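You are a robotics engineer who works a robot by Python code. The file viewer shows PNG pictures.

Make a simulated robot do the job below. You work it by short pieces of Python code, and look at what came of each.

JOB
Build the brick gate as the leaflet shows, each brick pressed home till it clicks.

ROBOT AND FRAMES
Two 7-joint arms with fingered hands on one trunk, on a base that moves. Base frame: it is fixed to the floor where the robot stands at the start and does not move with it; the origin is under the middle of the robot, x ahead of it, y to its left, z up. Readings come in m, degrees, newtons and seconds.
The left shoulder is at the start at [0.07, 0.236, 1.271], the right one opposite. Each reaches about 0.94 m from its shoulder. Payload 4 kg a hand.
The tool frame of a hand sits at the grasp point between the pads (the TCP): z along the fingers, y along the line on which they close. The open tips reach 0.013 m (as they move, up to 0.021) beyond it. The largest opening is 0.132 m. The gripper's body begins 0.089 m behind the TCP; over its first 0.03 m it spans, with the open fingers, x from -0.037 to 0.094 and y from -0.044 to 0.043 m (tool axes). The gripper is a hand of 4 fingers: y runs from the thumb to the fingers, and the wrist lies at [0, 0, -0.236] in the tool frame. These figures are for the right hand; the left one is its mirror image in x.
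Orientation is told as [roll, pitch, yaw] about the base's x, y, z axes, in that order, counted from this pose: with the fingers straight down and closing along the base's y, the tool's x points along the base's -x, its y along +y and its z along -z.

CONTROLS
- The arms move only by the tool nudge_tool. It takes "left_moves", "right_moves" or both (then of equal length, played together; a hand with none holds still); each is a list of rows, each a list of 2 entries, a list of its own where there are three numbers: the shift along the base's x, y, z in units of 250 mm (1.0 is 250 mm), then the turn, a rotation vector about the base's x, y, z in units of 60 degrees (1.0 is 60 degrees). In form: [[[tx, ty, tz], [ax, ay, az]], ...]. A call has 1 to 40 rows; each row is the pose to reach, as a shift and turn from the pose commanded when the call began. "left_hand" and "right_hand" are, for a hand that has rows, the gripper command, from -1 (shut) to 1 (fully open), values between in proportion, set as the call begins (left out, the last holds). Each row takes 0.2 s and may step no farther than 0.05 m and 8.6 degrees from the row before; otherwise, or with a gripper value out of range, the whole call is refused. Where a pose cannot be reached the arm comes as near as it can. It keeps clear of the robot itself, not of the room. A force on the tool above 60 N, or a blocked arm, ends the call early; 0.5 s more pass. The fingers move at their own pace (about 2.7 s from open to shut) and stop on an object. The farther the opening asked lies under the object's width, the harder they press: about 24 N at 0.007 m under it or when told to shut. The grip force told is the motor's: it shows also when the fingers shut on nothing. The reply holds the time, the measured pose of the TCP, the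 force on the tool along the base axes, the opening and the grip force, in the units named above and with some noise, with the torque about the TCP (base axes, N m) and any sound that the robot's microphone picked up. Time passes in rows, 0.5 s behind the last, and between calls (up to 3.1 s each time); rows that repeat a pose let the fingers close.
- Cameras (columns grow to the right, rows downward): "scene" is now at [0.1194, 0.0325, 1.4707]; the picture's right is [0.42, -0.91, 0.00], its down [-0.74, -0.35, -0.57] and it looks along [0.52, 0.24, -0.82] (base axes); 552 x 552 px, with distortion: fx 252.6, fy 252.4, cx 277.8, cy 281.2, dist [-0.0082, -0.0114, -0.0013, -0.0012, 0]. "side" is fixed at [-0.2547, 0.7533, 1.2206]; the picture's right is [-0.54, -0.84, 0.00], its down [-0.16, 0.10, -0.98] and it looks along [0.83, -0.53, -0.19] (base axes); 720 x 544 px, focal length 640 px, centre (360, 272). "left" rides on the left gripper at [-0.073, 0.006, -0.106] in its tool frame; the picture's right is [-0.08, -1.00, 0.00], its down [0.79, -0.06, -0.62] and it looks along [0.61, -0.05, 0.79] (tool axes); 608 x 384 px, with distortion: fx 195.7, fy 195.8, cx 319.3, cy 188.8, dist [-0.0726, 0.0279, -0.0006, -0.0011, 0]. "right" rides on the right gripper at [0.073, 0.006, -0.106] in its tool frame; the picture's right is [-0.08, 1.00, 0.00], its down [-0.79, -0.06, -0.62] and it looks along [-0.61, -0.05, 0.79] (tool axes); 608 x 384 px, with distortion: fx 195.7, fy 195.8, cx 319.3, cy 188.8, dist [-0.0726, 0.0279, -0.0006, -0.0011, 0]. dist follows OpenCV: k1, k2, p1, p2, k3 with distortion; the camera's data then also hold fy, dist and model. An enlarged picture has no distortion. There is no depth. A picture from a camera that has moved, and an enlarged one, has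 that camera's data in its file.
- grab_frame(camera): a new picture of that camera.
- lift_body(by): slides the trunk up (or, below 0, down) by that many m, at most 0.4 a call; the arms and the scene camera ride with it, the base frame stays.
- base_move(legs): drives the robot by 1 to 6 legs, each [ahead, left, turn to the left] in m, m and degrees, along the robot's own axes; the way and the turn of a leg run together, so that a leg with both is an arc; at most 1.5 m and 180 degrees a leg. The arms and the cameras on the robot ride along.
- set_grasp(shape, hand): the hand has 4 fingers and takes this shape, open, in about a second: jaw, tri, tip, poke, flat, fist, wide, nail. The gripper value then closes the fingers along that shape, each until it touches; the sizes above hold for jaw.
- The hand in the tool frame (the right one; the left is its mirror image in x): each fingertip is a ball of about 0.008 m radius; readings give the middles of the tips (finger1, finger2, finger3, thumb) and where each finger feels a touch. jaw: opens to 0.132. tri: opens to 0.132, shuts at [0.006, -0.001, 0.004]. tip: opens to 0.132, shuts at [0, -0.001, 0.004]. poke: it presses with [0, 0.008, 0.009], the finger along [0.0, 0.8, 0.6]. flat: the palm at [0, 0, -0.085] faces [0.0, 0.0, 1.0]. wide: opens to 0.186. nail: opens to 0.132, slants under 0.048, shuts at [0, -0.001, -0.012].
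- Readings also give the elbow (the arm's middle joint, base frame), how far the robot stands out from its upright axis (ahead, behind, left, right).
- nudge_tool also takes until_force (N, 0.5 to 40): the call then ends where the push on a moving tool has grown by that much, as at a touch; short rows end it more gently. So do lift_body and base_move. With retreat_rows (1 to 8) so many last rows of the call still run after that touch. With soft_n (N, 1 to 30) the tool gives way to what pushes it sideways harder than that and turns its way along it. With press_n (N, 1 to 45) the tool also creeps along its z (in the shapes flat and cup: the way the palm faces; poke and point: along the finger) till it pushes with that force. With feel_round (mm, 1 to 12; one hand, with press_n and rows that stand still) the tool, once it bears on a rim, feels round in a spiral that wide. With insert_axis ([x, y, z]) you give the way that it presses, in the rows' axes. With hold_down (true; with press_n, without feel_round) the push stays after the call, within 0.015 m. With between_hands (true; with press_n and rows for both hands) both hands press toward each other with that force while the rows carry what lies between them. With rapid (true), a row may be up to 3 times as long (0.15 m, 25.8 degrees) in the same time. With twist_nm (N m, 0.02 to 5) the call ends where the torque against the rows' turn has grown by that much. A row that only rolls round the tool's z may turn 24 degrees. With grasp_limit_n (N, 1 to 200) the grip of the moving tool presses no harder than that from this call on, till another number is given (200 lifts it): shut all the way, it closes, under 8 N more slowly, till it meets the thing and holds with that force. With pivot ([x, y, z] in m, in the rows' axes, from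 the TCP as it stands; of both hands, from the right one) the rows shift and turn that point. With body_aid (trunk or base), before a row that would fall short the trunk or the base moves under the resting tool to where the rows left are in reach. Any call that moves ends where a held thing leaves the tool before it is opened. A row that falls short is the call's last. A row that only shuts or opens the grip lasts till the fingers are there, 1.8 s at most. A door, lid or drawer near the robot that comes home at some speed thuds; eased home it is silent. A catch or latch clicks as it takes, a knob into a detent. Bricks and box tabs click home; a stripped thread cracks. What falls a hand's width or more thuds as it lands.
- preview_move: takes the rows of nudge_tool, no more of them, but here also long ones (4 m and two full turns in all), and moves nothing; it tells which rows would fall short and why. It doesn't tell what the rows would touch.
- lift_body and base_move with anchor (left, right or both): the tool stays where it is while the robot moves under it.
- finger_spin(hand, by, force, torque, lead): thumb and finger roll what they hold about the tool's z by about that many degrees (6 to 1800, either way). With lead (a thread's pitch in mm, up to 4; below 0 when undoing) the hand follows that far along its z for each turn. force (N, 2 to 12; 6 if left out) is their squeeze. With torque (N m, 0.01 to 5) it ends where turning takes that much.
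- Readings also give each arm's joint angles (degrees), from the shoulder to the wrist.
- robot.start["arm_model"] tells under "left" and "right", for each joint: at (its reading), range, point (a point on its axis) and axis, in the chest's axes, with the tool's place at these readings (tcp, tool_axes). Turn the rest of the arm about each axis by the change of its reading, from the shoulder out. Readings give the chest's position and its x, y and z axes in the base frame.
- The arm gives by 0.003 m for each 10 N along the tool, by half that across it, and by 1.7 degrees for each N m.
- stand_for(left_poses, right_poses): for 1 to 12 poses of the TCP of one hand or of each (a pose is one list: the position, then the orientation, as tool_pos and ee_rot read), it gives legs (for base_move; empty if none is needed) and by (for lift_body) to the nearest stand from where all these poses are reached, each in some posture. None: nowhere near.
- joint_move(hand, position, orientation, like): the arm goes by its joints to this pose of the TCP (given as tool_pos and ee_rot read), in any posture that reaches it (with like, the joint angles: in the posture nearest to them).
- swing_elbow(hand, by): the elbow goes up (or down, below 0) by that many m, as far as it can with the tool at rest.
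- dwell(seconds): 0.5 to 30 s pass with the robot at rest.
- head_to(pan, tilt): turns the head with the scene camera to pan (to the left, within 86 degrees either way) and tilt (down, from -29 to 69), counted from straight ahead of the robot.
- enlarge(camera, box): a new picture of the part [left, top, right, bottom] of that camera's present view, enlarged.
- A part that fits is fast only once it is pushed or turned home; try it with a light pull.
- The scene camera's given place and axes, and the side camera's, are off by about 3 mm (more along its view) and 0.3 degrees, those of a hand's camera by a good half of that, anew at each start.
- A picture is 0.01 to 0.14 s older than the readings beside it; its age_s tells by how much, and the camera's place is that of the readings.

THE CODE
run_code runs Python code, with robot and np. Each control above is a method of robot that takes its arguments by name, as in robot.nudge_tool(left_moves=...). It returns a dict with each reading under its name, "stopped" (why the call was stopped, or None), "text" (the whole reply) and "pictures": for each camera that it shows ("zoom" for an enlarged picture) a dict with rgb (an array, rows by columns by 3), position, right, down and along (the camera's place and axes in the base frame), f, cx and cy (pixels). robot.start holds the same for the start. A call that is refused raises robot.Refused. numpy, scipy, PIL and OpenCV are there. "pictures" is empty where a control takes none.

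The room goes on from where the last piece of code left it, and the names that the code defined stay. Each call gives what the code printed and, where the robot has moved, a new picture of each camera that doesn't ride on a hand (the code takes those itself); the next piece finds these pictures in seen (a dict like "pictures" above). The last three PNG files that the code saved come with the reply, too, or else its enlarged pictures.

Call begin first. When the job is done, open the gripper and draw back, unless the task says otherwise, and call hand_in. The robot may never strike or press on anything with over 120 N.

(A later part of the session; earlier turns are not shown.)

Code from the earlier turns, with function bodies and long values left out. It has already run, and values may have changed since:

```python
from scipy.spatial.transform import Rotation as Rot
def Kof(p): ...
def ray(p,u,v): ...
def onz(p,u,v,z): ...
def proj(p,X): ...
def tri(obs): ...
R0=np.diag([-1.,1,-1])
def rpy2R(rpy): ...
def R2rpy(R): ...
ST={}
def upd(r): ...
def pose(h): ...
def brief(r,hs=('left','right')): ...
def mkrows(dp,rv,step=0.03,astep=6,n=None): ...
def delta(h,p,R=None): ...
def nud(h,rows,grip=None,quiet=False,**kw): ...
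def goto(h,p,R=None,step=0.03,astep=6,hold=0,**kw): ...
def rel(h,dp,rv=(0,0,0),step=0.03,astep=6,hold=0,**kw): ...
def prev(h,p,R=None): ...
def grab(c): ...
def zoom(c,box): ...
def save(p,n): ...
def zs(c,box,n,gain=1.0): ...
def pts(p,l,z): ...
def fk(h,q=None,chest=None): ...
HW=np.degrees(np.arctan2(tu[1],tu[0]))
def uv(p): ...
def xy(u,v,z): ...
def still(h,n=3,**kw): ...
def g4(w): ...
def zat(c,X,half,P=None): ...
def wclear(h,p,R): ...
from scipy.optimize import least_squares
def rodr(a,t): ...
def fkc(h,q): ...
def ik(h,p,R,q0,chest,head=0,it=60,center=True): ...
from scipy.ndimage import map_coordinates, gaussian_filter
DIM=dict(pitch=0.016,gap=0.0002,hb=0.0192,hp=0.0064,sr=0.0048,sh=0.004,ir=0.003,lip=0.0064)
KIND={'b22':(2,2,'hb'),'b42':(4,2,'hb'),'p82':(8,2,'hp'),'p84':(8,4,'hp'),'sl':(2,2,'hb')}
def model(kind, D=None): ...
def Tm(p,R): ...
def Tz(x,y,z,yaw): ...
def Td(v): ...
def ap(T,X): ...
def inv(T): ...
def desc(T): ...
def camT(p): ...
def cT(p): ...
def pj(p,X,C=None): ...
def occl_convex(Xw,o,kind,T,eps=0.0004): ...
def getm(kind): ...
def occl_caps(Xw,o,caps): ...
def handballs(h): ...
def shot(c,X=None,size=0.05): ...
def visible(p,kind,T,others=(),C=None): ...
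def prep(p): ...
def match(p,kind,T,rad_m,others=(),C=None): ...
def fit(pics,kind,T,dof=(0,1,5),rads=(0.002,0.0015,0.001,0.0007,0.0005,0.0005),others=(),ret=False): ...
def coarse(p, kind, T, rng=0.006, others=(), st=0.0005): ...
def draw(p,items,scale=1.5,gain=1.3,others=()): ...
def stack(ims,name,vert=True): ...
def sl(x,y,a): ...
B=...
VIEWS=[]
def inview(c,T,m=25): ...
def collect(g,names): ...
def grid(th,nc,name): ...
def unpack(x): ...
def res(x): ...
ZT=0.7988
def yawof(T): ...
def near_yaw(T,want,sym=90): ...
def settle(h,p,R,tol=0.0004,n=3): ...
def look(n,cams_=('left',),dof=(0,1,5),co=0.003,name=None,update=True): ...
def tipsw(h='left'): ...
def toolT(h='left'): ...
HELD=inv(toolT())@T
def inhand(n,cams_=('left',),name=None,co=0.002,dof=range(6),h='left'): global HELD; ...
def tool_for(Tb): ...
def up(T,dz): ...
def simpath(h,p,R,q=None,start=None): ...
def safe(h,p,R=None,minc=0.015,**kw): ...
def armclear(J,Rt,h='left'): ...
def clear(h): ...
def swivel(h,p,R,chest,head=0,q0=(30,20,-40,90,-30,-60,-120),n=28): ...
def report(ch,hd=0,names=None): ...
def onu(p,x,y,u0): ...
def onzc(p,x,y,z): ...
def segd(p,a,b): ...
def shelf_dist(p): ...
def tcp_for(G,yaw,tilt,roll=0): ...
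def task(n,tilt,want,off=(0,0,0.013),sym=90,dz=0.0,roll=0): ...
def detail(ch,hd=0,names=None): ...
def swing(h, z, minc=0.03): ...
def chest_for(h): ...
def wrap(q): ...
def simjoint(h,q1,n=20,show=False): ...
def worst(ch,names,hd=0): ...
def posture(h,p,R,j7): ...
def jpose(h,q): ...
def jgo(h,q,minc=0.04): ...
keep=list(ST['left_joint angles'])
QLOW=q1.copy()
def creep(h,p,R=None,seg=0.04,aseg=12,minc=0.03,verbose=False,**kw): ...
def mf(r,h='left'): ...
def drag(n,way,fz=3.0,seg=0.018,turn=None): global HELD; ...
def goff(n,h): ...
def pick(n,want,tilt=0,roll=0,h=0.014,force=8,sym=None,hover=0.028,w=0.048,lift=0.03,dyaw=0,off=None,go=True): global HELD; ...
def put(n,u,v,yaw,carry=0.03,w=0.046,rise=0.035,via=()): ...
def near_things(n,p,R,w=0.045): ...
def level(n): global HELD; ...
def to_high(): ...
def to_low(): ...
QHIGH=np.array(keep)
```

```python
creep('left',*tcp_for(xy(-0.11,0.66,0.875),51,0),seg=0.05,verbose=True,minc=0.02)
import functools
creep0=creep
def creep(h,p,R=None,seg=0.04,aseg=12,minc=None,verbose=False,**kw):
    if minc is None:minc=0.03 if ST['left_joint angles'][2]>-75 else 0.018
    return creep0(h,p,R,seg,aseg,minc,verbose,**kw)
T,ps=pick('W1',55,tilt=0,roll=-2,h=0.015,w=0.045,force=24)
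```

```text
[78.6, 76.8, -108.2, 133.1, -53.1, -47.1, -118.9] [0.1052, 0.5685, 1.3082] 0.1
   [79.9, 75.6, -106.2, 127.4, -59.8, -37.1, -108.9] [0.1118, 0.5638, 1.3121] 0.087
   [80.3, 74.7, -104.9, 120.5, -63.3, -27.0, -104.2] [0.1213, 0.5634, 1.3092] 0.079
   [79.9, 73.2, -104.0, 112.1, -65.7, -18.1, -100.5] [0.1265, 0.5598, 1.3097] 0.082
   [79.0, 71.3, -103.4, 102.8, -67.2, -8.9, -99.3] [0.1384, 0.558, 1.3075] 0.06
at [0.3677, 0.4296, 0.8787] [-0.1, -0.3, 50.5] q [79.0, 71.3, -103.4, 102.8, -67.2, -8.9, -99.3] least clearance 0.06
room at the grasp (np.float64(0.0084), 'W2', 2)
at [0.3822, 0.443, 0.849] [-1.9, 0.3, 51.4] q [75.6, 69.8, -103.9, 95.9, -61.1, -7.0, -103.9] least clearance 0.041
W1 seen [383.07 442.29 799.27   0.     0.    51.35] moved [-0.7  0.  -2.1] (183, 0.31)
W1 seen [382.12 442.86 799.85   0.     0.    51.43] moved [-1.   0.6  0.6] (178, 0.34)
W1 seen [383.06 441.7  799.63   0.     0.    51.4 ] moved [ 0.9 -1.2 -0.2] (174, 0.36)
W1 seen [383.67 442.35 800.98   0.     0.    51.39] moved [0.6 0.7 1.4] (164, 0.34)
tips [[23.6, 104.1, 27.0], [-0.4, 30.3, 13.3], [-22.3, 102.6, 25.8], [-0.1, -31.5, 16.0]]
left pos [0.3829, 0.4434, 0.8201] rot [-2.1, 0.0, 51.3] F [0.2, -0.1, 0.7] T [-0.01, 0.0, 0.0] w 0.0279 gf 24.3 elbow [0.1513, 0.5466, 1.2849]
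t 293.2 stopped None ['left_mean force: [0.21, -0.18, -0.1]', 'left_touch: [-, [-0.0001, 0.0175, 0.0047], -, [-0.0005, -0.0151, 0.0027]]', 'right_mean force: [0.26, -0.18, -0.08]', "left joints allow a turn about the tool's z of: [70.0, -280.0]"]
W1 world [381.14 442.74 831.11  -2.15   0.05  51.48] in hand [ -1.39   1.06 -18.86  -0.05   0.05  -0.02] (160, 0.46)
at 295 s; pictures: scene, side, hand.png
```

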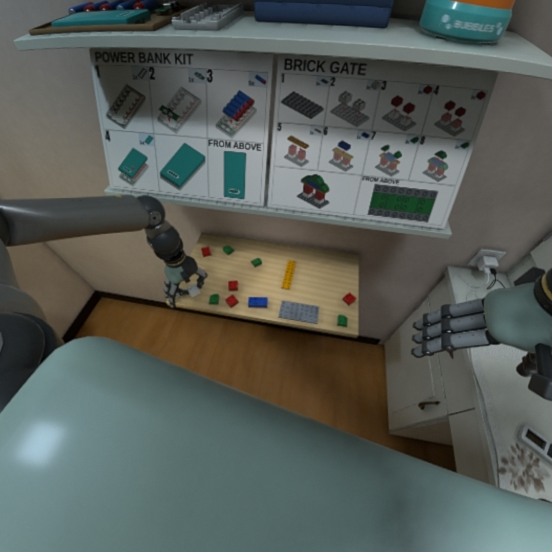

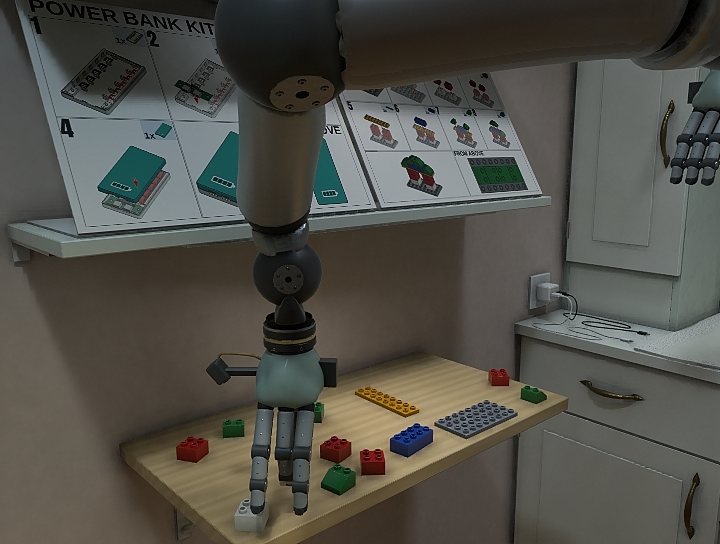

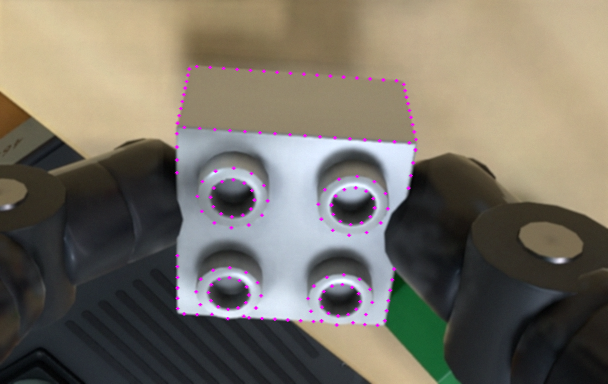

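```python
HB=0.0192;HP=0.0064
GATE=[('P','p84',np.eye(4))]      # parts in the plate's frame
SLOT={'Wr':Tz(-0.032,0,HP,0),'Wl':Tz(0.032,0,HP,0)}
for i in(1,2):
    SLOT['Rr%d'%i]=Tz(-0.032,0,HP+i*HB,0);SLOT['Rl%d'%i]=Tz(0.032,0,HP+i*HB,0)
SLOT['Y']=Tz(0,0,HP+3*HB,0);z_=2*HP+3*HB
SLOT['B']=Tz(0,0,z_,0);SLOT['Gr1']=Tz(-0.048,0,z_,180);SLOT['Gl1']=Tz(0.048,0,z_,0);SLOT['Gr2']=Tz(-0.016,0,z_+HB,180);SLOT['Gl2']=Tz(0.016,0,z_+HB,0)
def gparts(TP=None):
    TP=B['P'][1] if TP is None else TP
    return [(k,TP@L) for n,k,L in GATE]
def fitc(pics,TP,dof=(0,1,2,5),rads=(0.002,0.0015,0.001,0.0007,0.0005,0.0005),others=(),parts=None):
    parts=parts or GATE;dof=list(dof)
    for rad in rads:
        ms=[]
        for p in pics:
            for i,(n,k,L) in enumerate(parts):
                m=match(p,k,TP@L,rad,[(k2,TP@L2) for j,(n2,k2,L2) in enumerate(GATE) if n2!=n]+list(others))
                if m is not None: ms.append((p,cT(p),ap(L,getm(k)['X'][m['idx']]),m))
        def mk(x):
            v=np.zeros(6);v[dof]=x;v[:3]*=1e-3;v[3:]*=0.02;return TP@Td(v)
        def res(x):
            T2=mk(x);return np.concatenate([((pj(p,ap(T2,X),C)-m['u'])*m['n']).sum(1)*m['w'] for p,C,X,m in ms]+[x*0.05])
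        s=least_squares(res,np.zeros(len(dof)),loss='cauchy',f_scale=max(0.6,rad*ms[0][3]['sc']*0.3));TP=mk(s.x)
    return TP,(int(sum((m['w']>0.5).sum() for *_,m in ms)),round(float(np.median(np.abs(s.fun[np.abs(s.fun)>1e-9]))),2))
def coarsec(p,TP,rng=0.004,others=(),st=0.0008):
    C=cT(p);Xs=[];Ts_=[]
    for n,k,L in GATE:
        M=getm(k);T=TP@L;idx=np.where(visible(p,k,T,[(k2,TP@L2) for n2,k2,L2 in GATE if n2!=n]+list(others)))[0];Xs.append(ap(T,M['X'][idx]));Ts_.append(M['T'][idx]@T[:3,:3].T)
    X=np.vstack(Xs);u=pj(p,X);t=pj(p,X+np.vstack(Ts_)*1e-4)-u;t/=np.linalg.norm(t,axis=1)[:,None];n=np.c_[-t[:,1],t[:,0]]
    G=[gaussian_filter(g,1.3) for g in prep(p)];GG=[np.gradient(g) for g in G];best=(-1,None)
    for dx in np.arange(-rng,rng+1e-9,st):
        for dy in np.arange(-rng,rng+1e-9,st):
            q=pj(p,X+[dx,dy,0],C);qi=np.clip(q[:,1].astype(int),0,G[0].shape[0]-1),np.clip(q[:,0].astype(int),0,G[0].shape[1]-1)
            sc_=np.minimum(np.sqrt(sum((gx[qi]*n[:,0]+gy[qi]*n[:,1])**2 for gy,gx in GG)),0.35).sum()
            if sc_>best[0]:best=(sc_,[dx,dy,0])
    TP=TP.copy();TP[:3,3]+=best[1];return TP
def setP(TP):
    B['P']=('p84',TP)
    for n,k,L in GATE:B[n]=(k,TP@L)
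def relpose(n,slot,co=0.003,name='rel.png',size=0.048,refit=True,quiet=False):
    global HELD
    k=B[n][0];Th=toolT()@HELD;TP=B['P'][1];TP=Tz(*TP[:3,3],yawof(TP))
    p=shot('left',ap(Th,[0.008*np.sign((Th[:3,:3].T@TP[:3,0])[0]),0,-0.004]),size);Tt=p['tool']['left'];Th=Tt@HELD
    if refit:
        Th,q1=fit([p],k,Th,dof=range(6),rads=(0.001,0.0007,0.0005,0.0004,0.0004));HELD=inv(Tt)@Th
    else:q1=None
    if co:TP=coarsec(p,TP,co,[(k,Th)])
    TP,q2=fitc([p],TP,others=[(k,Th)],rads=(0.0015,0.001,0.0007,0.0005,0.0005));setP(TP);B[n]=(k,Th)
    S_=TP@SLOT[slot];E=inv(S_)@Th
    if not quiet:print('brick from its place',desc(E),'hand',desc(Tm([0,0,0],R0)@HELD),q1,'plate',desc(TP)[[0,1,2,5]],q2)
    if name:save(draw(p,[(k,Th)]+gparts(),1.4,1.3),name)
    return E,p
def over(n,slot,dz):return tool_for(up(B['P'][1]@SLOT[slot],dz))
rel('left',[0,0,0.012],quiet=True)
creep('left',*tool_for(Tz(*xy(-0.10,0.52,ZT+0.045),85)),seg=0.06)
creep('left',*over('W1','Wr',0.04),seg=0.05,verbose=True)
creep('left',*over('W1','Wr',0.014),verbose=True)
E,p=relpose('W1','Wr',co=0.005)
save(shot('side',B['P'][1][:3,3]+[0,0,0.02],0.06),'side.png')
```

```text
at [0.3991, 0.2936, 0.8635] [0.5, 0.3, 85.0] q [76.0, 53.2, -100.2, 102.3, -70.7, -12.3, -47.3] least clearance 0.034
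   [75.6, 46.3, -99.0, 100.8, -73.0, -13.3, -38.9] [0.2547, 0.4654, 1.2685] 0.03
   [74.9, 39.9, -97.6, 98.0, -74.1, -13.7, -32.1] [0.2764, 0.4347, 1.2595] 0.026
   [77.6, 32.0, -100.9, 94.7, -73.2, -11.6, -25.0] [0.3034, 0.3944, 1.2637] 0.027
   [79.9, 24.4, -104.6, 90.7, -71.2, -9.9, -18.0] [0.3226, 0.3481, 1.2747] 0.029
   [79.4, 17.5, -103.1, 84.1, -72.9, -8.3, -14.2] [0.3352, 0.3115, 1.2688] 0.025
at [0.4506, 0.0682, 0.8669] [0.3, -0.2, 99.4] q [79.4, 17.5, -103.1, 84.1, -72.9, -8.3, -14.2] least clearance 0.025
Traceback (most recent call last):
  File "code53", line 58, in <module>
    creep('left',*over('W1','Wr',0.014),verbose=True)
    ~~~~~^^^^^^^^^^^^^^^^^^^^^^^^^^^^^^^^^^^^^^^^^^^^
  File "code52", line 7, in creep
    return creep0(h,p,R,seg,aseg,minc,verbose,**kw)
  File "code42", line 5, in creep
    r=safe(h,p0+dp*i/n,Rot.from_rotvec(rv*i/n,degrees=True).as_matrix()@R0_,minc=minc,quiet=True,step=0.02,**kw);kw.pop('grip',None)
  File "code31", line 25, in safe
    if c<min(minc,c0-0.002): raise RuntimeError('shelf clearance %.3f'%c)
                             ^^^^^^^^^^^^^^^^^^^^^^^^^^^^^^^^^^^^^^^^^^^^
RuntimeError: shelf clearance 0.016
at 306 s; pictures: scene, side
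```

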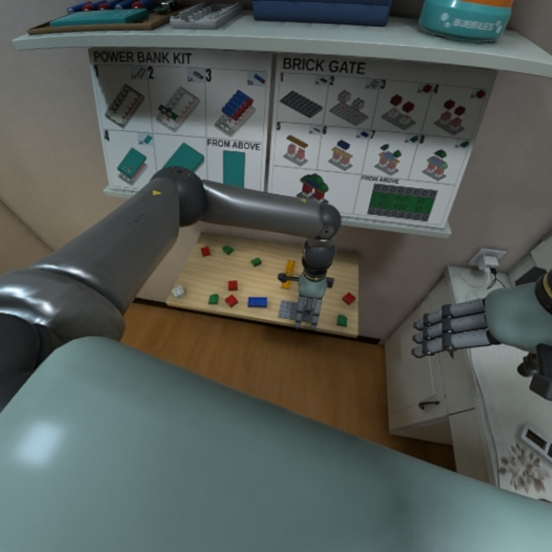

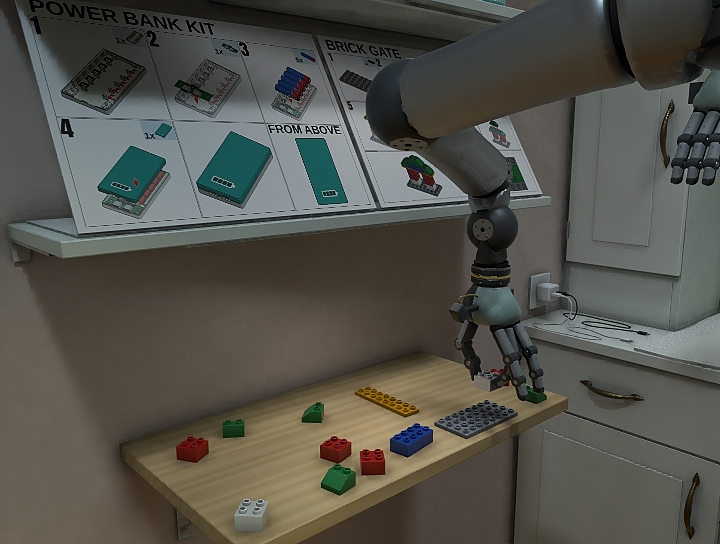

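```python
def elbow_up(j3=-130):
    h='left';p,R=pose(h);q=np.array(ST[h+'_joint angles'])
    if q[2]<j3+6:return
    ch,hd=chest_for(h);S_=swivel(h,p,R,ch,hd,q0=q,n=10)
    path=[s for s in S_ if j3-2<=s[1][2]<=q[2]+2];s=min(path,key=lambda s:abs(s[1][2]-j3));c0=clear(h)['arm']
    print('elbow up: clearance',c0,'->',round(s[3],3),'least',round(min(a[3] for a in path),3))
    if min(a[3] for a in path)<min(c0-0.004,0.025):raise RuntimeError('swing')
    J,_,_=fkc(h,q);dz=s[4][2]-(J[3][2]+ch[2])
    r=upd(robot.swing_elbow(hand=h,by=round(float(dz),3)));print('  q',ST[h+'_joint angles'],clear(h),r['stopped'],'leant' in r['text'])
elbow_up()
creep('left',*over('W1','Wr',0.014),verbose=True)
E,p=relpose('W1','Wr',co=0.005)
save(shot('side',B['P'][1][:3,3]+[0,0,0.02],0.06),'side.png')
```

```text
elbow up: clearance 0.025 -> 0.033 least 0.026
  q [94.6, 10.3, -128.7, 88.1, -52.4, 5.8, -2.5] {'arm': np.float64(0.034)} None False
   [89.0, 10.5, -125.8, 84.6, -53.8, 1.9, -6.1] [0.3473, 0.2718, 1.318] 0.034
at [0.4486, 0.0642, 0.8375] [-0.1, 0.2, 98.8] q [89.0, 10.5, -125.8, 84.6, -53.8, 1.9, -6.1] least clearance 0.034
brick from its place [-0.38  0.11 13.4   0.23  0.44 -0.18] hand [ -1.53   1.02 -17.08   0.33   0.24   0.01] (171, 0.16) plate [442.91  94.47 800.63  98.99] (307, 0.2)
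at 309 s; pictures: scene, side, rel.png, side.png
```

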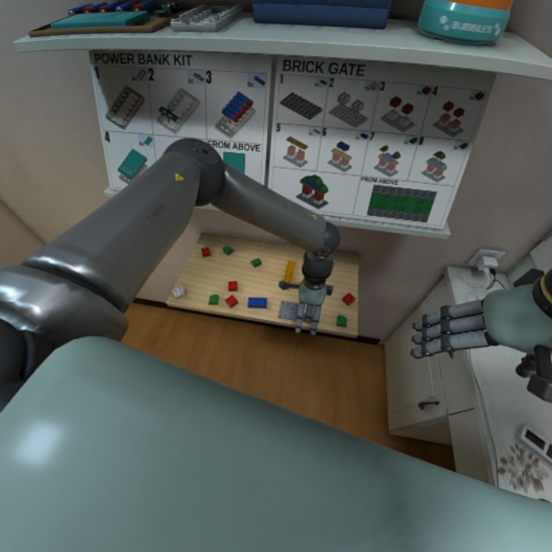

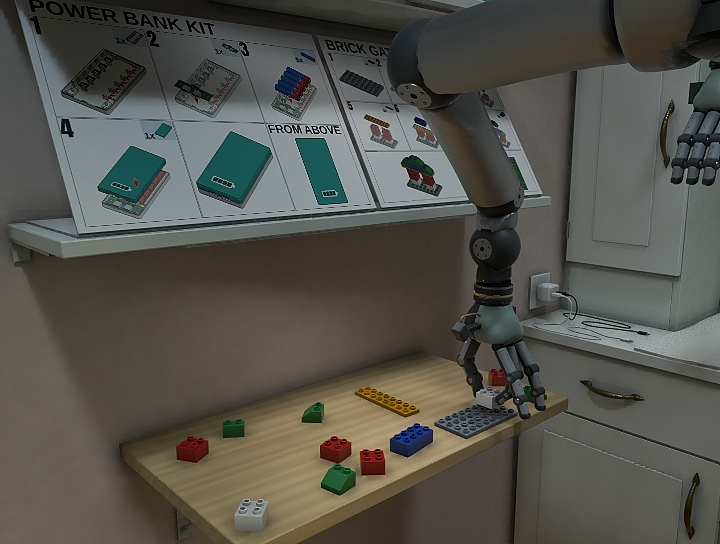

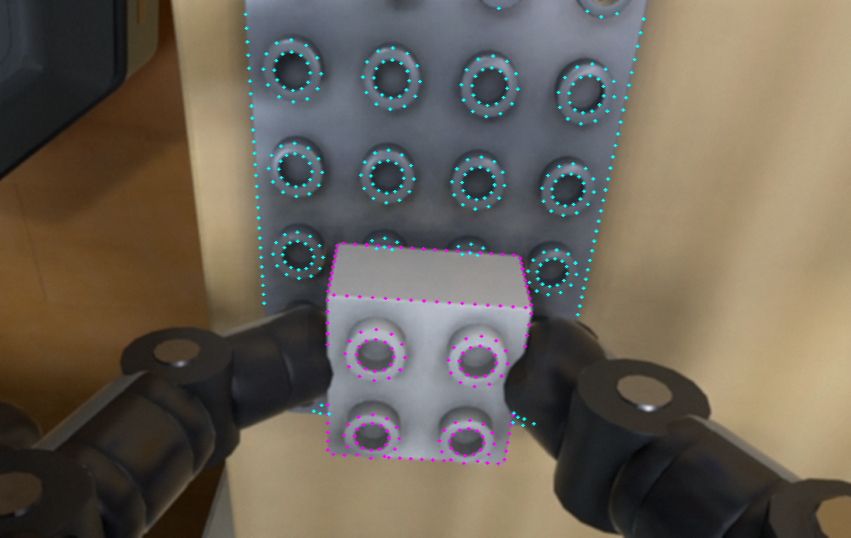

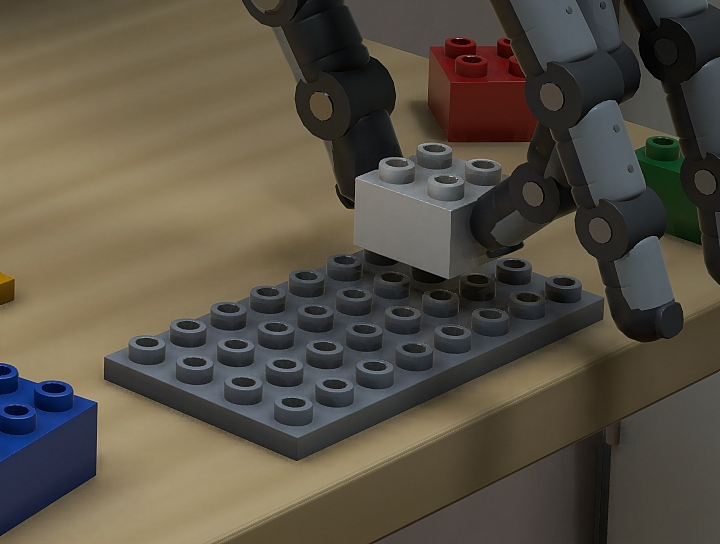

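```python
def shiftfit(p,items,others=(),rads=(0.0015,0.001,0.0007,0.0005),co=0.003):
    # shift in the picture (mm at the object) that lays the items on their edges
    C=cT(p);s=np.zeros(2);ax=C[:3,:2]
    def sh(T,s):T=T.copy();T[:3,3]+=ax@s;return T
    if co:
        Xs=[];Tn=[]
        for i,(k,T) in enumerate(items):
            M=getm(k);idx=np.where(visible(p,k,T,[b for j,b in enumerate(items) if j!=i]+list(others)))[0];Xs.append(ap(T,M['X'][idx]));Tn.append(M['T'][idx]@T[:3,:3].T)
        X=np.vstack(Xs);u=pj(p,X);t=pj(p,X+np.vstack(Tn)*1e-4)-u;t/=np.linalg.norm(t,axis=1)[:,None];n=np.c_[-t[:,1],t[:,0]]
        G=[gaussian_filter(g,0.8) for g in prep(p)];GG=[np.gradient(g) for g in G];best=-1
        for a in np.arange(-co,co+1e-9,0.0003):
            for b in np.arange(-co,co+1e-9,0.0003):
                q=pj(p,X+ax@[a,b],C);qi=np.clip(q[:,1].astype(int),0,G[0].shape[0]-1),np.clip(q[:,0].astype(int),0,G[0].shape[1]-1)
                sc_=np.minimum(np.sqrt(sum((gx[qi]*n[:,0]+gy[qi]*n[:,1])**2 for gy,gx in GG)),0.45).sum()
                if sc_>best:best=sc_;s=np.array([a,b])
        rads=(0.0007,0.0005,0.0005)
    for rad in rads:
        A=[];b=[];w=[]
        for i,(k,T) in enumerate(items):
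            m=match(p,k,sh(T,s),rad,[(k2,sh(T2,s)) for j,(k2,T2) in enumerate(items) if j!=i]+[(k2,sh(T2,s)) for k2,T2 in others])
            if m is None:continue
            A.append(m['n']*m['sc']);b.append(((m['u']-pj(p,ap(sh(T,s),getm(k)['X'][m['idx']])))*m['n']).sum(1));w.append(m['w'])
        A=np.vstack(A);b=np.concatenate(b);w=np.concatenate(w)
        s=s+least_squares(lambda x:(A@x*1e-3-b)*w,[0,0],loss='cauchy',f_scale=0.6).x*1e-3
    return s,[(k,sh(T,s)) for k,T in items]
def sidecheck(n,name='side.png',cam='side'):
    k,Th=B[n];p=shot(cam,(Th[:3,3]+B['P'][1][:3,3])/2+[0,0,0.008],0.06)
    s1,g=shiftfit(p,gparts(),[(k,Th)],co=0.0036);T2=Th.copy();T2[:3,3]+=cT(p)[:3,:2]@s1
    s2,hh=shiftfit(p,[(k,T2)],g,co=0.0018)
    print(cam,'view: gate shift',(s1*1000).round(2),' brick against gate (right, down)',(s2*1000).round(2))
    save(draw(p,[(k,T2)]+g,1.4,1.2),name);return s2
s=sidecheck('W1')
E,p=relpose('W1','Wr',co=0)
```

```text
side view: gate shift [0.03 1.34]  brick against gate (right, down) [0.12 0.27]
brick from its place [-0.38  0.08 13.38  0.15  0.41 -0.15] hand [ -1.53   0.98 -17.08   0.25   0.21   0.05] (170, 0.12) plate [442.91  94.47 800.65  99.  ] (308, 0.23)
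at 309 s; pictures: side.png, rel.png
```

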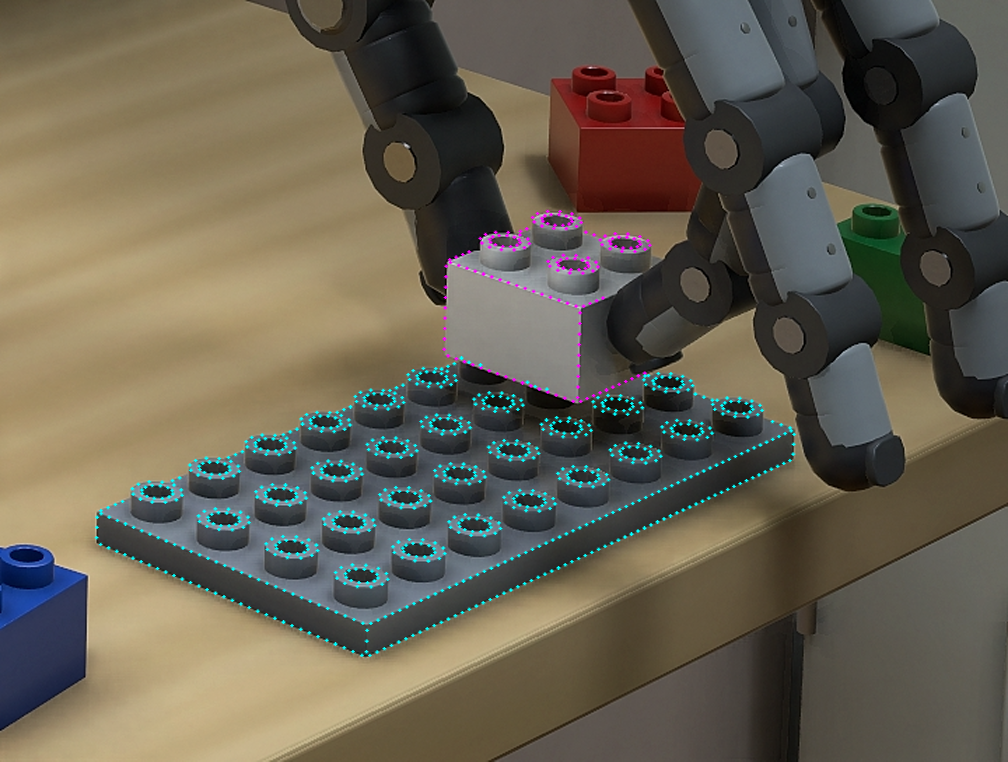

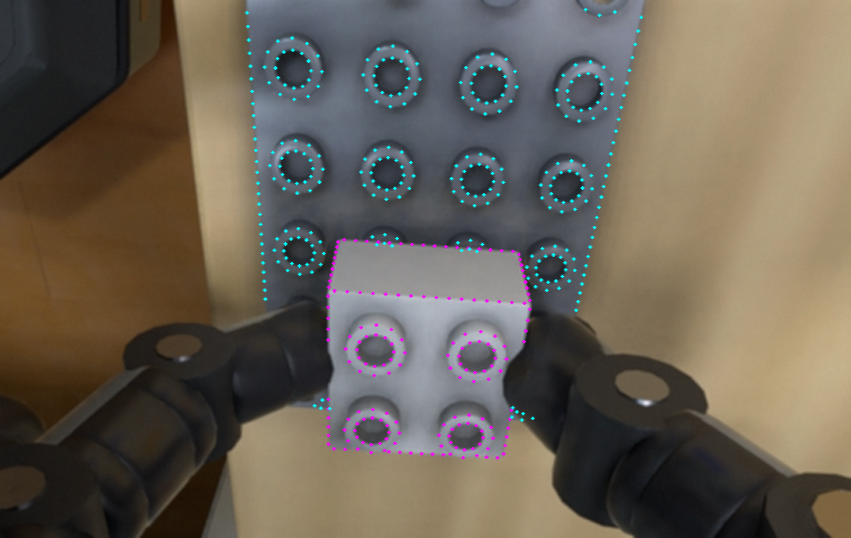

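```python
def correct(n,slot,E,dz,gain=1.0,**kw):
    # move so that the brick stands dz above its place
    S_=B['P'][1]@SLOT[slot];Th=S_@E;Tw=up(S_,dz)
    Tt=Th@inv(HELD);Tn=Tw@inv(HELD)
    dp=(Tn[:3,3]-Tt[:3,3]);rv=Rot.from_matrix(Tn[:3,:3]@Tt[:3,:3].T).as_rotvec(degrees=True)
    if np.linalg.norm(rv)<0.4: rv*=0;dp=Tw[:3,3]-Th[:3,3]
    dp[:2]*=gain
    return rel('left',dp,rv*gain,step=0.003,astep=1,hold=1,quiet=True,**kw)
def align(n,slot,dz=0.006,tol=0.0005,N=6):
    E,p=relpose(n,slot)
    for i in range(N):
        e=desc(E)
        if np.hypot(e[0],e[1])<tol*1000 and abs(e[2]-dz*1000)<1.3 and np.abs(e[3:]).max()<0.9:return E
        r=correct(n,slot,E,dz,gain=1 if i<2 else 0.7,until_force=4)
        if r['stopped']:print('touch while aligning')
        E,p=relpose(n,slot,co=0.0016)
    return E
E=align('W1','Wr')
r=rel('left',[0,0,-0.007],step=0.0007,until_force=4);E,p=relpose('W1','Wr',co=0.0016)
```

```text
brick from its place [-0.38  0.08 13.4   0.15  0.42 -0.16] hand [ -1.53   0.98 -17.07   0.25   0.22   0.04] (171, 0.15) plate [442.91  94.47 800.63  99.  ] (307, 0.22)
brick from its place [ 0.37 -3.15  7.44 -0.85 -1.42  0.39] hand [ -0.74   0.68 -18.34  -0.84  -1.02   0.74] (87, 0.31) plate [442.43  94.24 799.31  99.05] (292, 0.17)
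brick from its place [ 0.75  2.29  5.32  1.01  1.25 -0.67] hand [ -0.92   0.51 -18.55   0.31   0.25   0.05] (166, 0.14) plate [443.91  94.49 799.16  99.02] (330, 0.17)
brick from its place [0.   0.25 5.47 0.29 0.56 0.22] hand [ -1.3   -0.46 -19.27   0.29   0.26  -0.03] (166, 0.15) plate [443.64  95.24 799.87  98.95] (321, 0.2)
left pos [0.4484, 0.0631, 0.8276] rot [0.0, 0.3, 99.2] F [-0.1, -0.9, 0.3] T [-0.04, -0.02, 0.03] w 0.0278 gf 23.9 elbow [0.3453, 0.2694, 1.3097]
t 313.8 stopped stopped in row 7 (left hand): the force on the tool changed by as much as was asked; the commanded pose now lies on the row's line, as far along as the tool got ['left_touch: [-, [0.0001, 0.0156, 0.0042], -, [0.0, -0.0151, 0.0031]]', "left joints allow a turn about the tool's z of: [180.0, -200.0]", "stopped in row 7 (left hand): the force on the tool changed by as much as was asked; the commanded pose now lies on the row's line, as far along as the tool got"]
brick from its place [ 0.05  0.09  3.48  0.57  0.13 -0.05] hand [ -0.22   1.03 -17.3    0.57  -0.17  -0.  ] (168, 0.17) plate [442.39  94.18 800.42  99.25] (325, 0.2)
at 314 s; pictures: scene, side, rel.png
```

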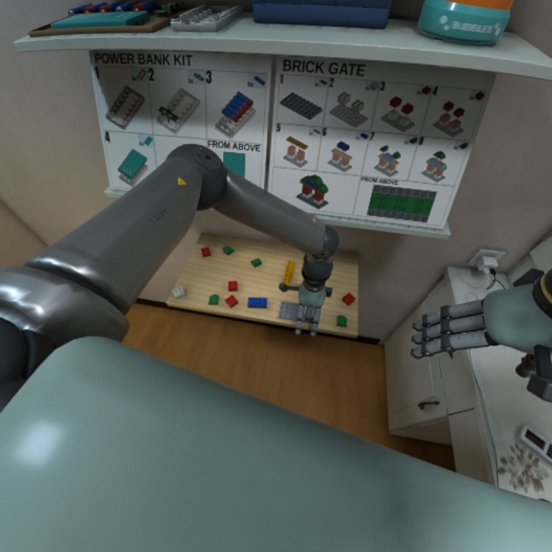

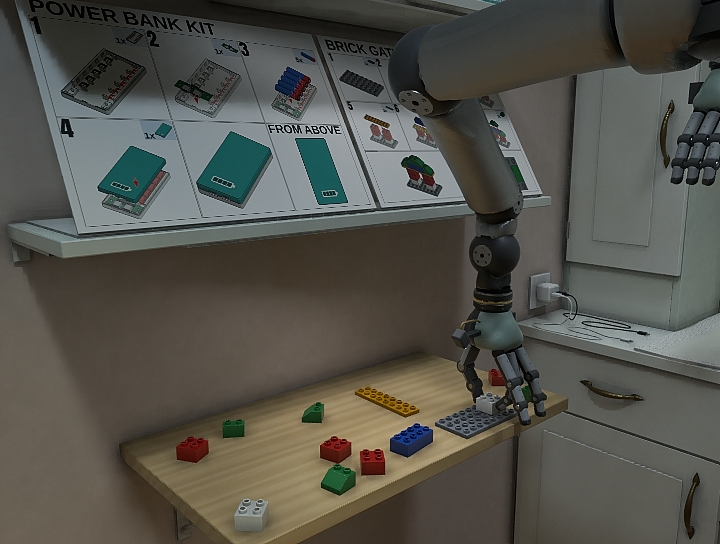

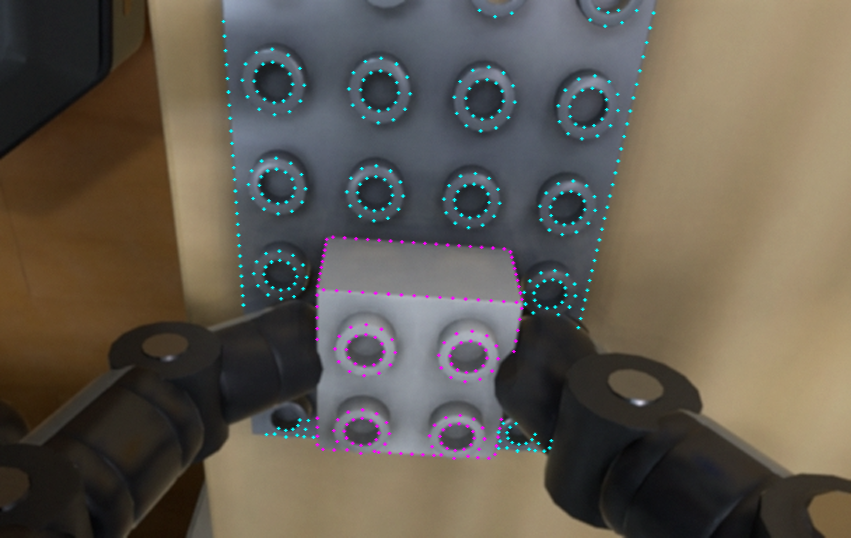

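```python
Ms=[inv(p['tool']['left'])@camT(p) for n,p in VIEWS if p['cam']=='left']
MOUNT=Tm(np.mean([m[:3,3] for m in Ms],0),Rot.from_matrix([m[:3,:3] for m in Ms]).mean().as_matrix());print(MOUNT,np.std([m[:3,3] for m in Ms],0))
shot0=shot
def shot(c,X=None,size=0.05):
    p=shot0(c,X,size)
    if c=='left':p['tool']['left']=camT(p)@inv(MOUNT)
    return p
r=still('left',10,press_n=15);print(r['text'])
E,p=relpose('W1','Wr',co=0.0016)
```

```text
[[-0.0774  0.7846  0.6152 -0.0728]
 [-0.997  -0.0617 -0.0468  0.0057]
 [ 0.0012 -0.6169  0.787  -0.1068]
 [ 0.      0.      0.      1.    ]] [0.0005 0.0008 0.0004]
left pos [0.4495, 0.0637, 0.824] rot [-0.2, 0.2, 99.1] F [-2.5, 1.8, 15.5] T [0.08, -0.08, 0.0] w 0.0281 gf 23.8 elbow [0.345, 0.2717, 1.3031]
t 315.9 stopped None ['left_mean force: [-1.7, 2.1, 12.3]', 'left_touch: [-, [-0.0002, 0.018, 0.0038], -, [0.0002, -0.0172, 0.0039]]', 'right_mean force: [0.14, -0.12, -0.06]', "left joints allow a turn about the tool's z of: [170.0, -200.0]"]
time_s: 315.9
left_tool_pos: [0.4495, 0.0637, 0.824]
left_ee_rot: [-0.2, 0.2, 99.1]
left_force: [-2.5, 1.8, 15.5]
left_mean force: [-1.7, 2.1, 12.3]
left_wrist_torque: [0.08, -0.08, 0.0]
left_gripper_width: 0.0281
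left_gripper_force: 23.8
left_shape: tip
left_fingertips: [[-0.0224, 0.0816, 0.0028], [0.0005, 0.0206, 0.0037], [0.023, 0.0781, 0.0036], [-0.0003, -0.0209, 0.003]]
left_touch: [-, [-0.0002, 0.018, 0.0038], -, [0.0002, -0.0172, 0.0039]]
left_joint angles: [87.1, 9.9, -126.1, 82.3, -53.0, 1.4, -6.8]
left_elbow: [0.345, 0.2717, 1.3031]
right_tool_pos: [0.2606, -0.2019, 1.1825]
right_ee_rot: [0.0, 0.0, 0.1]
right_force: [1.2, 0.2, 0.5]
right_mean force: [0.14, -0.12, -0.06]
right_wrist_torque: [0.0, -0.04, 0.0]
right_gripper_width: 0.132
right_gripper_force: 0.1
right_shape: jaw
right_fingertips: [[0.0228, 0.0745, 0.0047], [0.0004, 0.0741, 0.0045], [-0.0231, 0.0744, 0.0058], [0.0001, -0.075, 0.004]]
right_joint angles: [129.3, 51.1, -96.7, 144.6, -83.6, 33.7, 93.9]
right_elbow: [0.1911, -0.486, 1.4948]
left joints allow a turn about the tool's z of: [170.0, -200.0]
trunk travel left (down, up): [-0.822, 0.118]
robot x, y, heading: [-0.0701, 0.0021, 0.2]
stands out: [0.584, 0.288, 0.349, 0.557]
chest position: [-0.0663, -0.002, 1.3425]
chest axes: [[1.0, 0.0, -0.0017], [0.0, 1.0, 0.0007], [0.0017, -0.0007, 1.0]]
head pan, tilt: [20.0, 55.0]
brick from its place [ 0.05  0.06  0.67  0.8  -0.43  0.  ] hand [ -0.9    1.3  -17.15   1.09  -0.61  -0.07] (171, 0.15) plate [441.75  94.19 798.94  99.22] (342, 0.21)
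at 316 s; pictures: scene, side, rel.png
```

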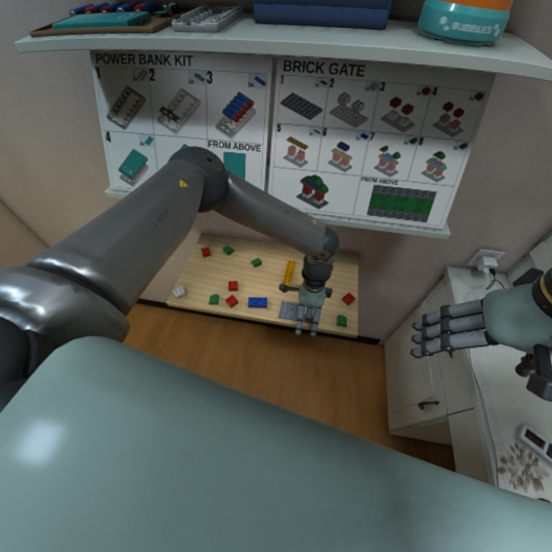

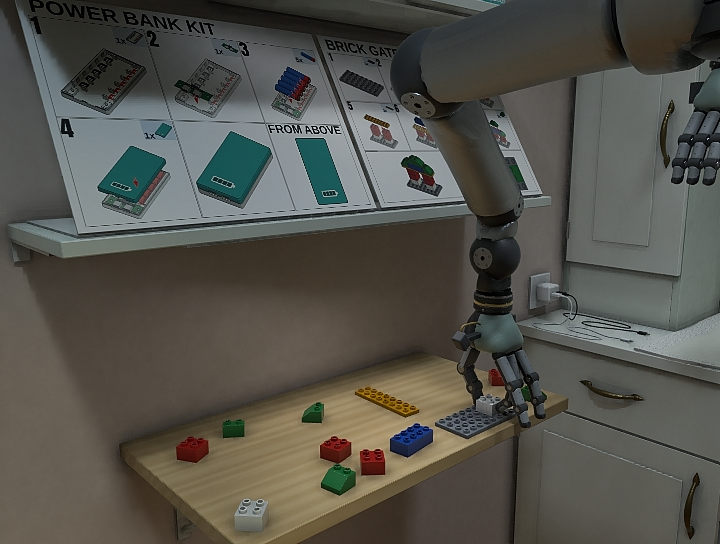

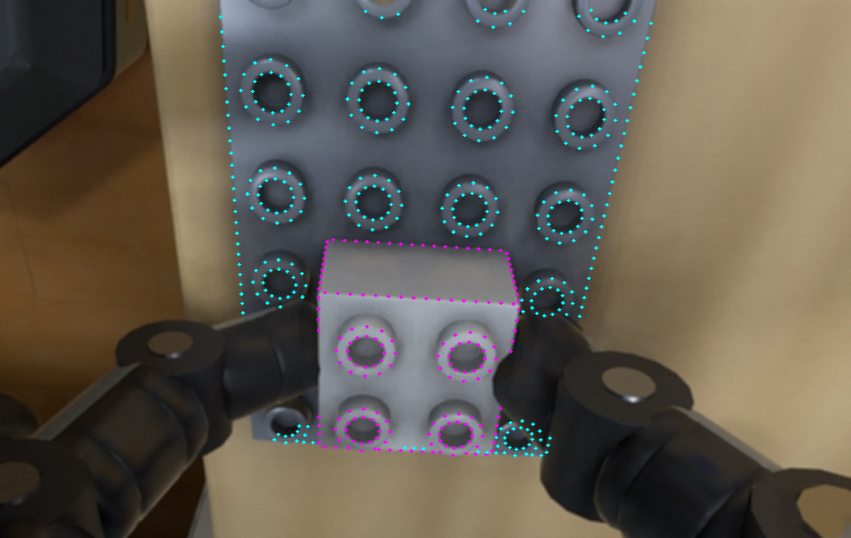

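```python
r=still('left',8,press_n=25);print(r['left_fingertips'])
E,p=relpose('W1','Wr',co=0.0016)
```

```text
left pos [0.4504, 0.0638, 0.8233] rot [-0.4, 0.3, 99.2] F [-3.4, 4.5, 24.6] T [0.08, -0.15, -0.02] w 0.0293 gf 24.0 elbow [0.3467, 0.2699, 1.3063]
t 317.7 stopped None ['left_mean force: [-3.12, 3.37, 23.34]', 'left_touch: [-, [0.0001, 0.0178, 0.004], -, [-0.0011, -0.0167, 0.0064]]', 'right_mean force: [0.1, -0.02, 0.11]', "left joints allow a turn about the tool's z of: [170.0, -200.0]", 'heard: click']
[[-0.0224, 0.0816, 0.0028], [0.0, 0.0225, 0.0035], [0.023, 0.0781, 0.0036], [-0.001, -0.0196, 0.0018]]
brick from its place [-0.01 -0.03  0.31 -0.04 -0.01 -0.09] hand [ -0.89   2.44 -16.54   0.55  -0.19  -0.11] (167, 0.19) plate [443.76  94.93 799.93  99.15] (341, 0.22)
at 318 s; pictures: scene, side, rel.png
```

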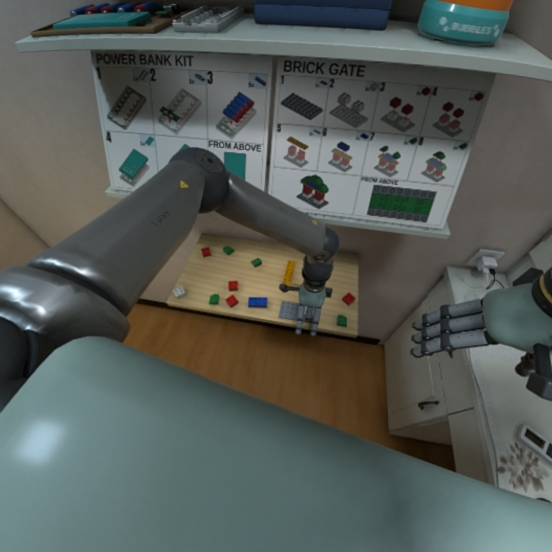

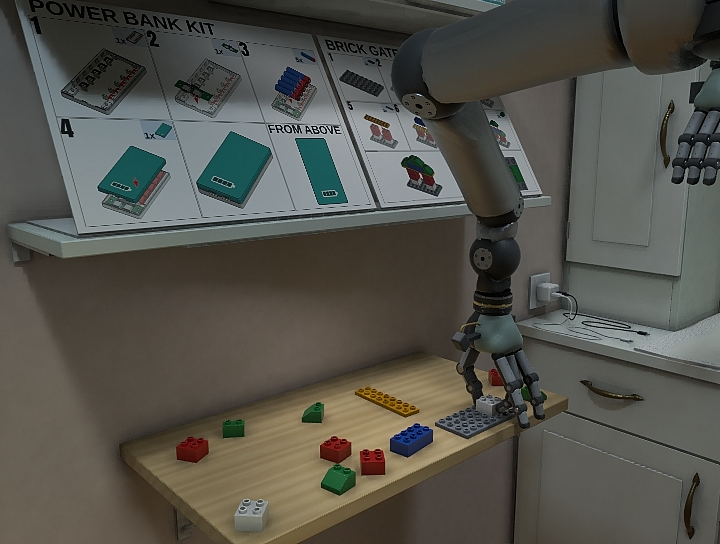

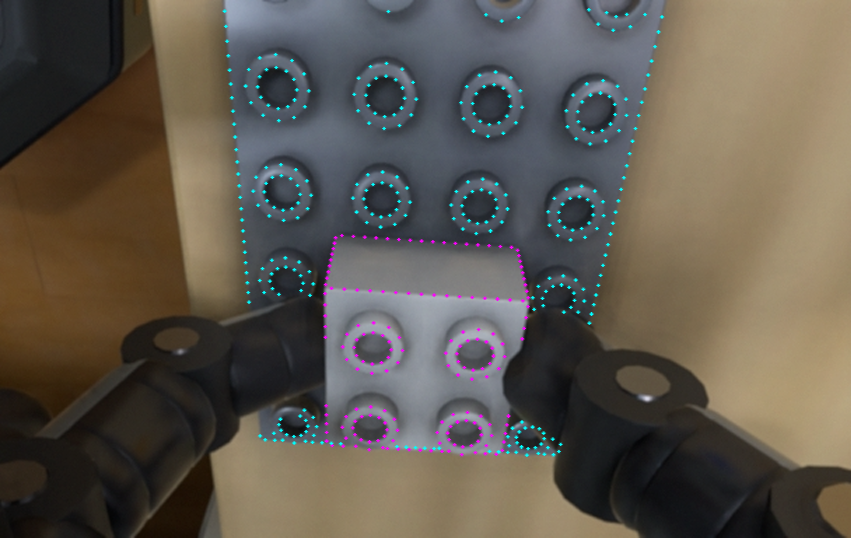

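```python
def ease(target=2.5):
    for i in range(5):
        f=mf(still('left',3,quiet=True))[2]
        if f<target+1.5:break
        rel('left',[0,0,min(0.004,(f-target)*0.00025)],step=0.001,quiet=True)
    print('eased to',f)
def release(w=0.042,rise=0.03):
    ease()
    r=still('left',2,grip=g4(w),quiet=True);r=still('left',2,quiet=True);print('open',r['left_gripper_width'],mf(r))
    r=rel('left',[0,0,rise],step=0.004,hold=1,quiet=True)
def seegate(name='gate.png',co=0.003,size=0.06,at=None):
    TP=B['P'][1];TP=Tz(*TP[:3,3],yawof(TP));top=GATE[-1][2][:3,3]
    p=shot('left',ap(TP,top if at is None else at),size)
    TP=coarsec(p,TP,co);TP,q=fitc([p],TP,rads=(0.0015,0.001,0.0007,0.0005,0.0005));setP(TP);print('gate',desc(TP)[[0,1,2,5]],uv(TP[:3,3]),q)
    save(draw(p,gparts()[::-1],1.3,1.3),name);return p
def add(n,slot):
    GATE.append((n,B[n][0],SLOT[slot]));setP(B['P'][1])
release();add('W1','Wr');p=seegate()
save(shot('side',B['P'][1][:3,3]+[0,0,0.02],0.06),'side.png')
```

```text
eased to 3.37
open 0.0439 [0.6  0.   1.74]
gate [441.57  92.77 799.17  99.22] [-0.0897  0.317 ] (636, 0.25)
at 328 s; pictures: scene, side, gate.png, side.png
```

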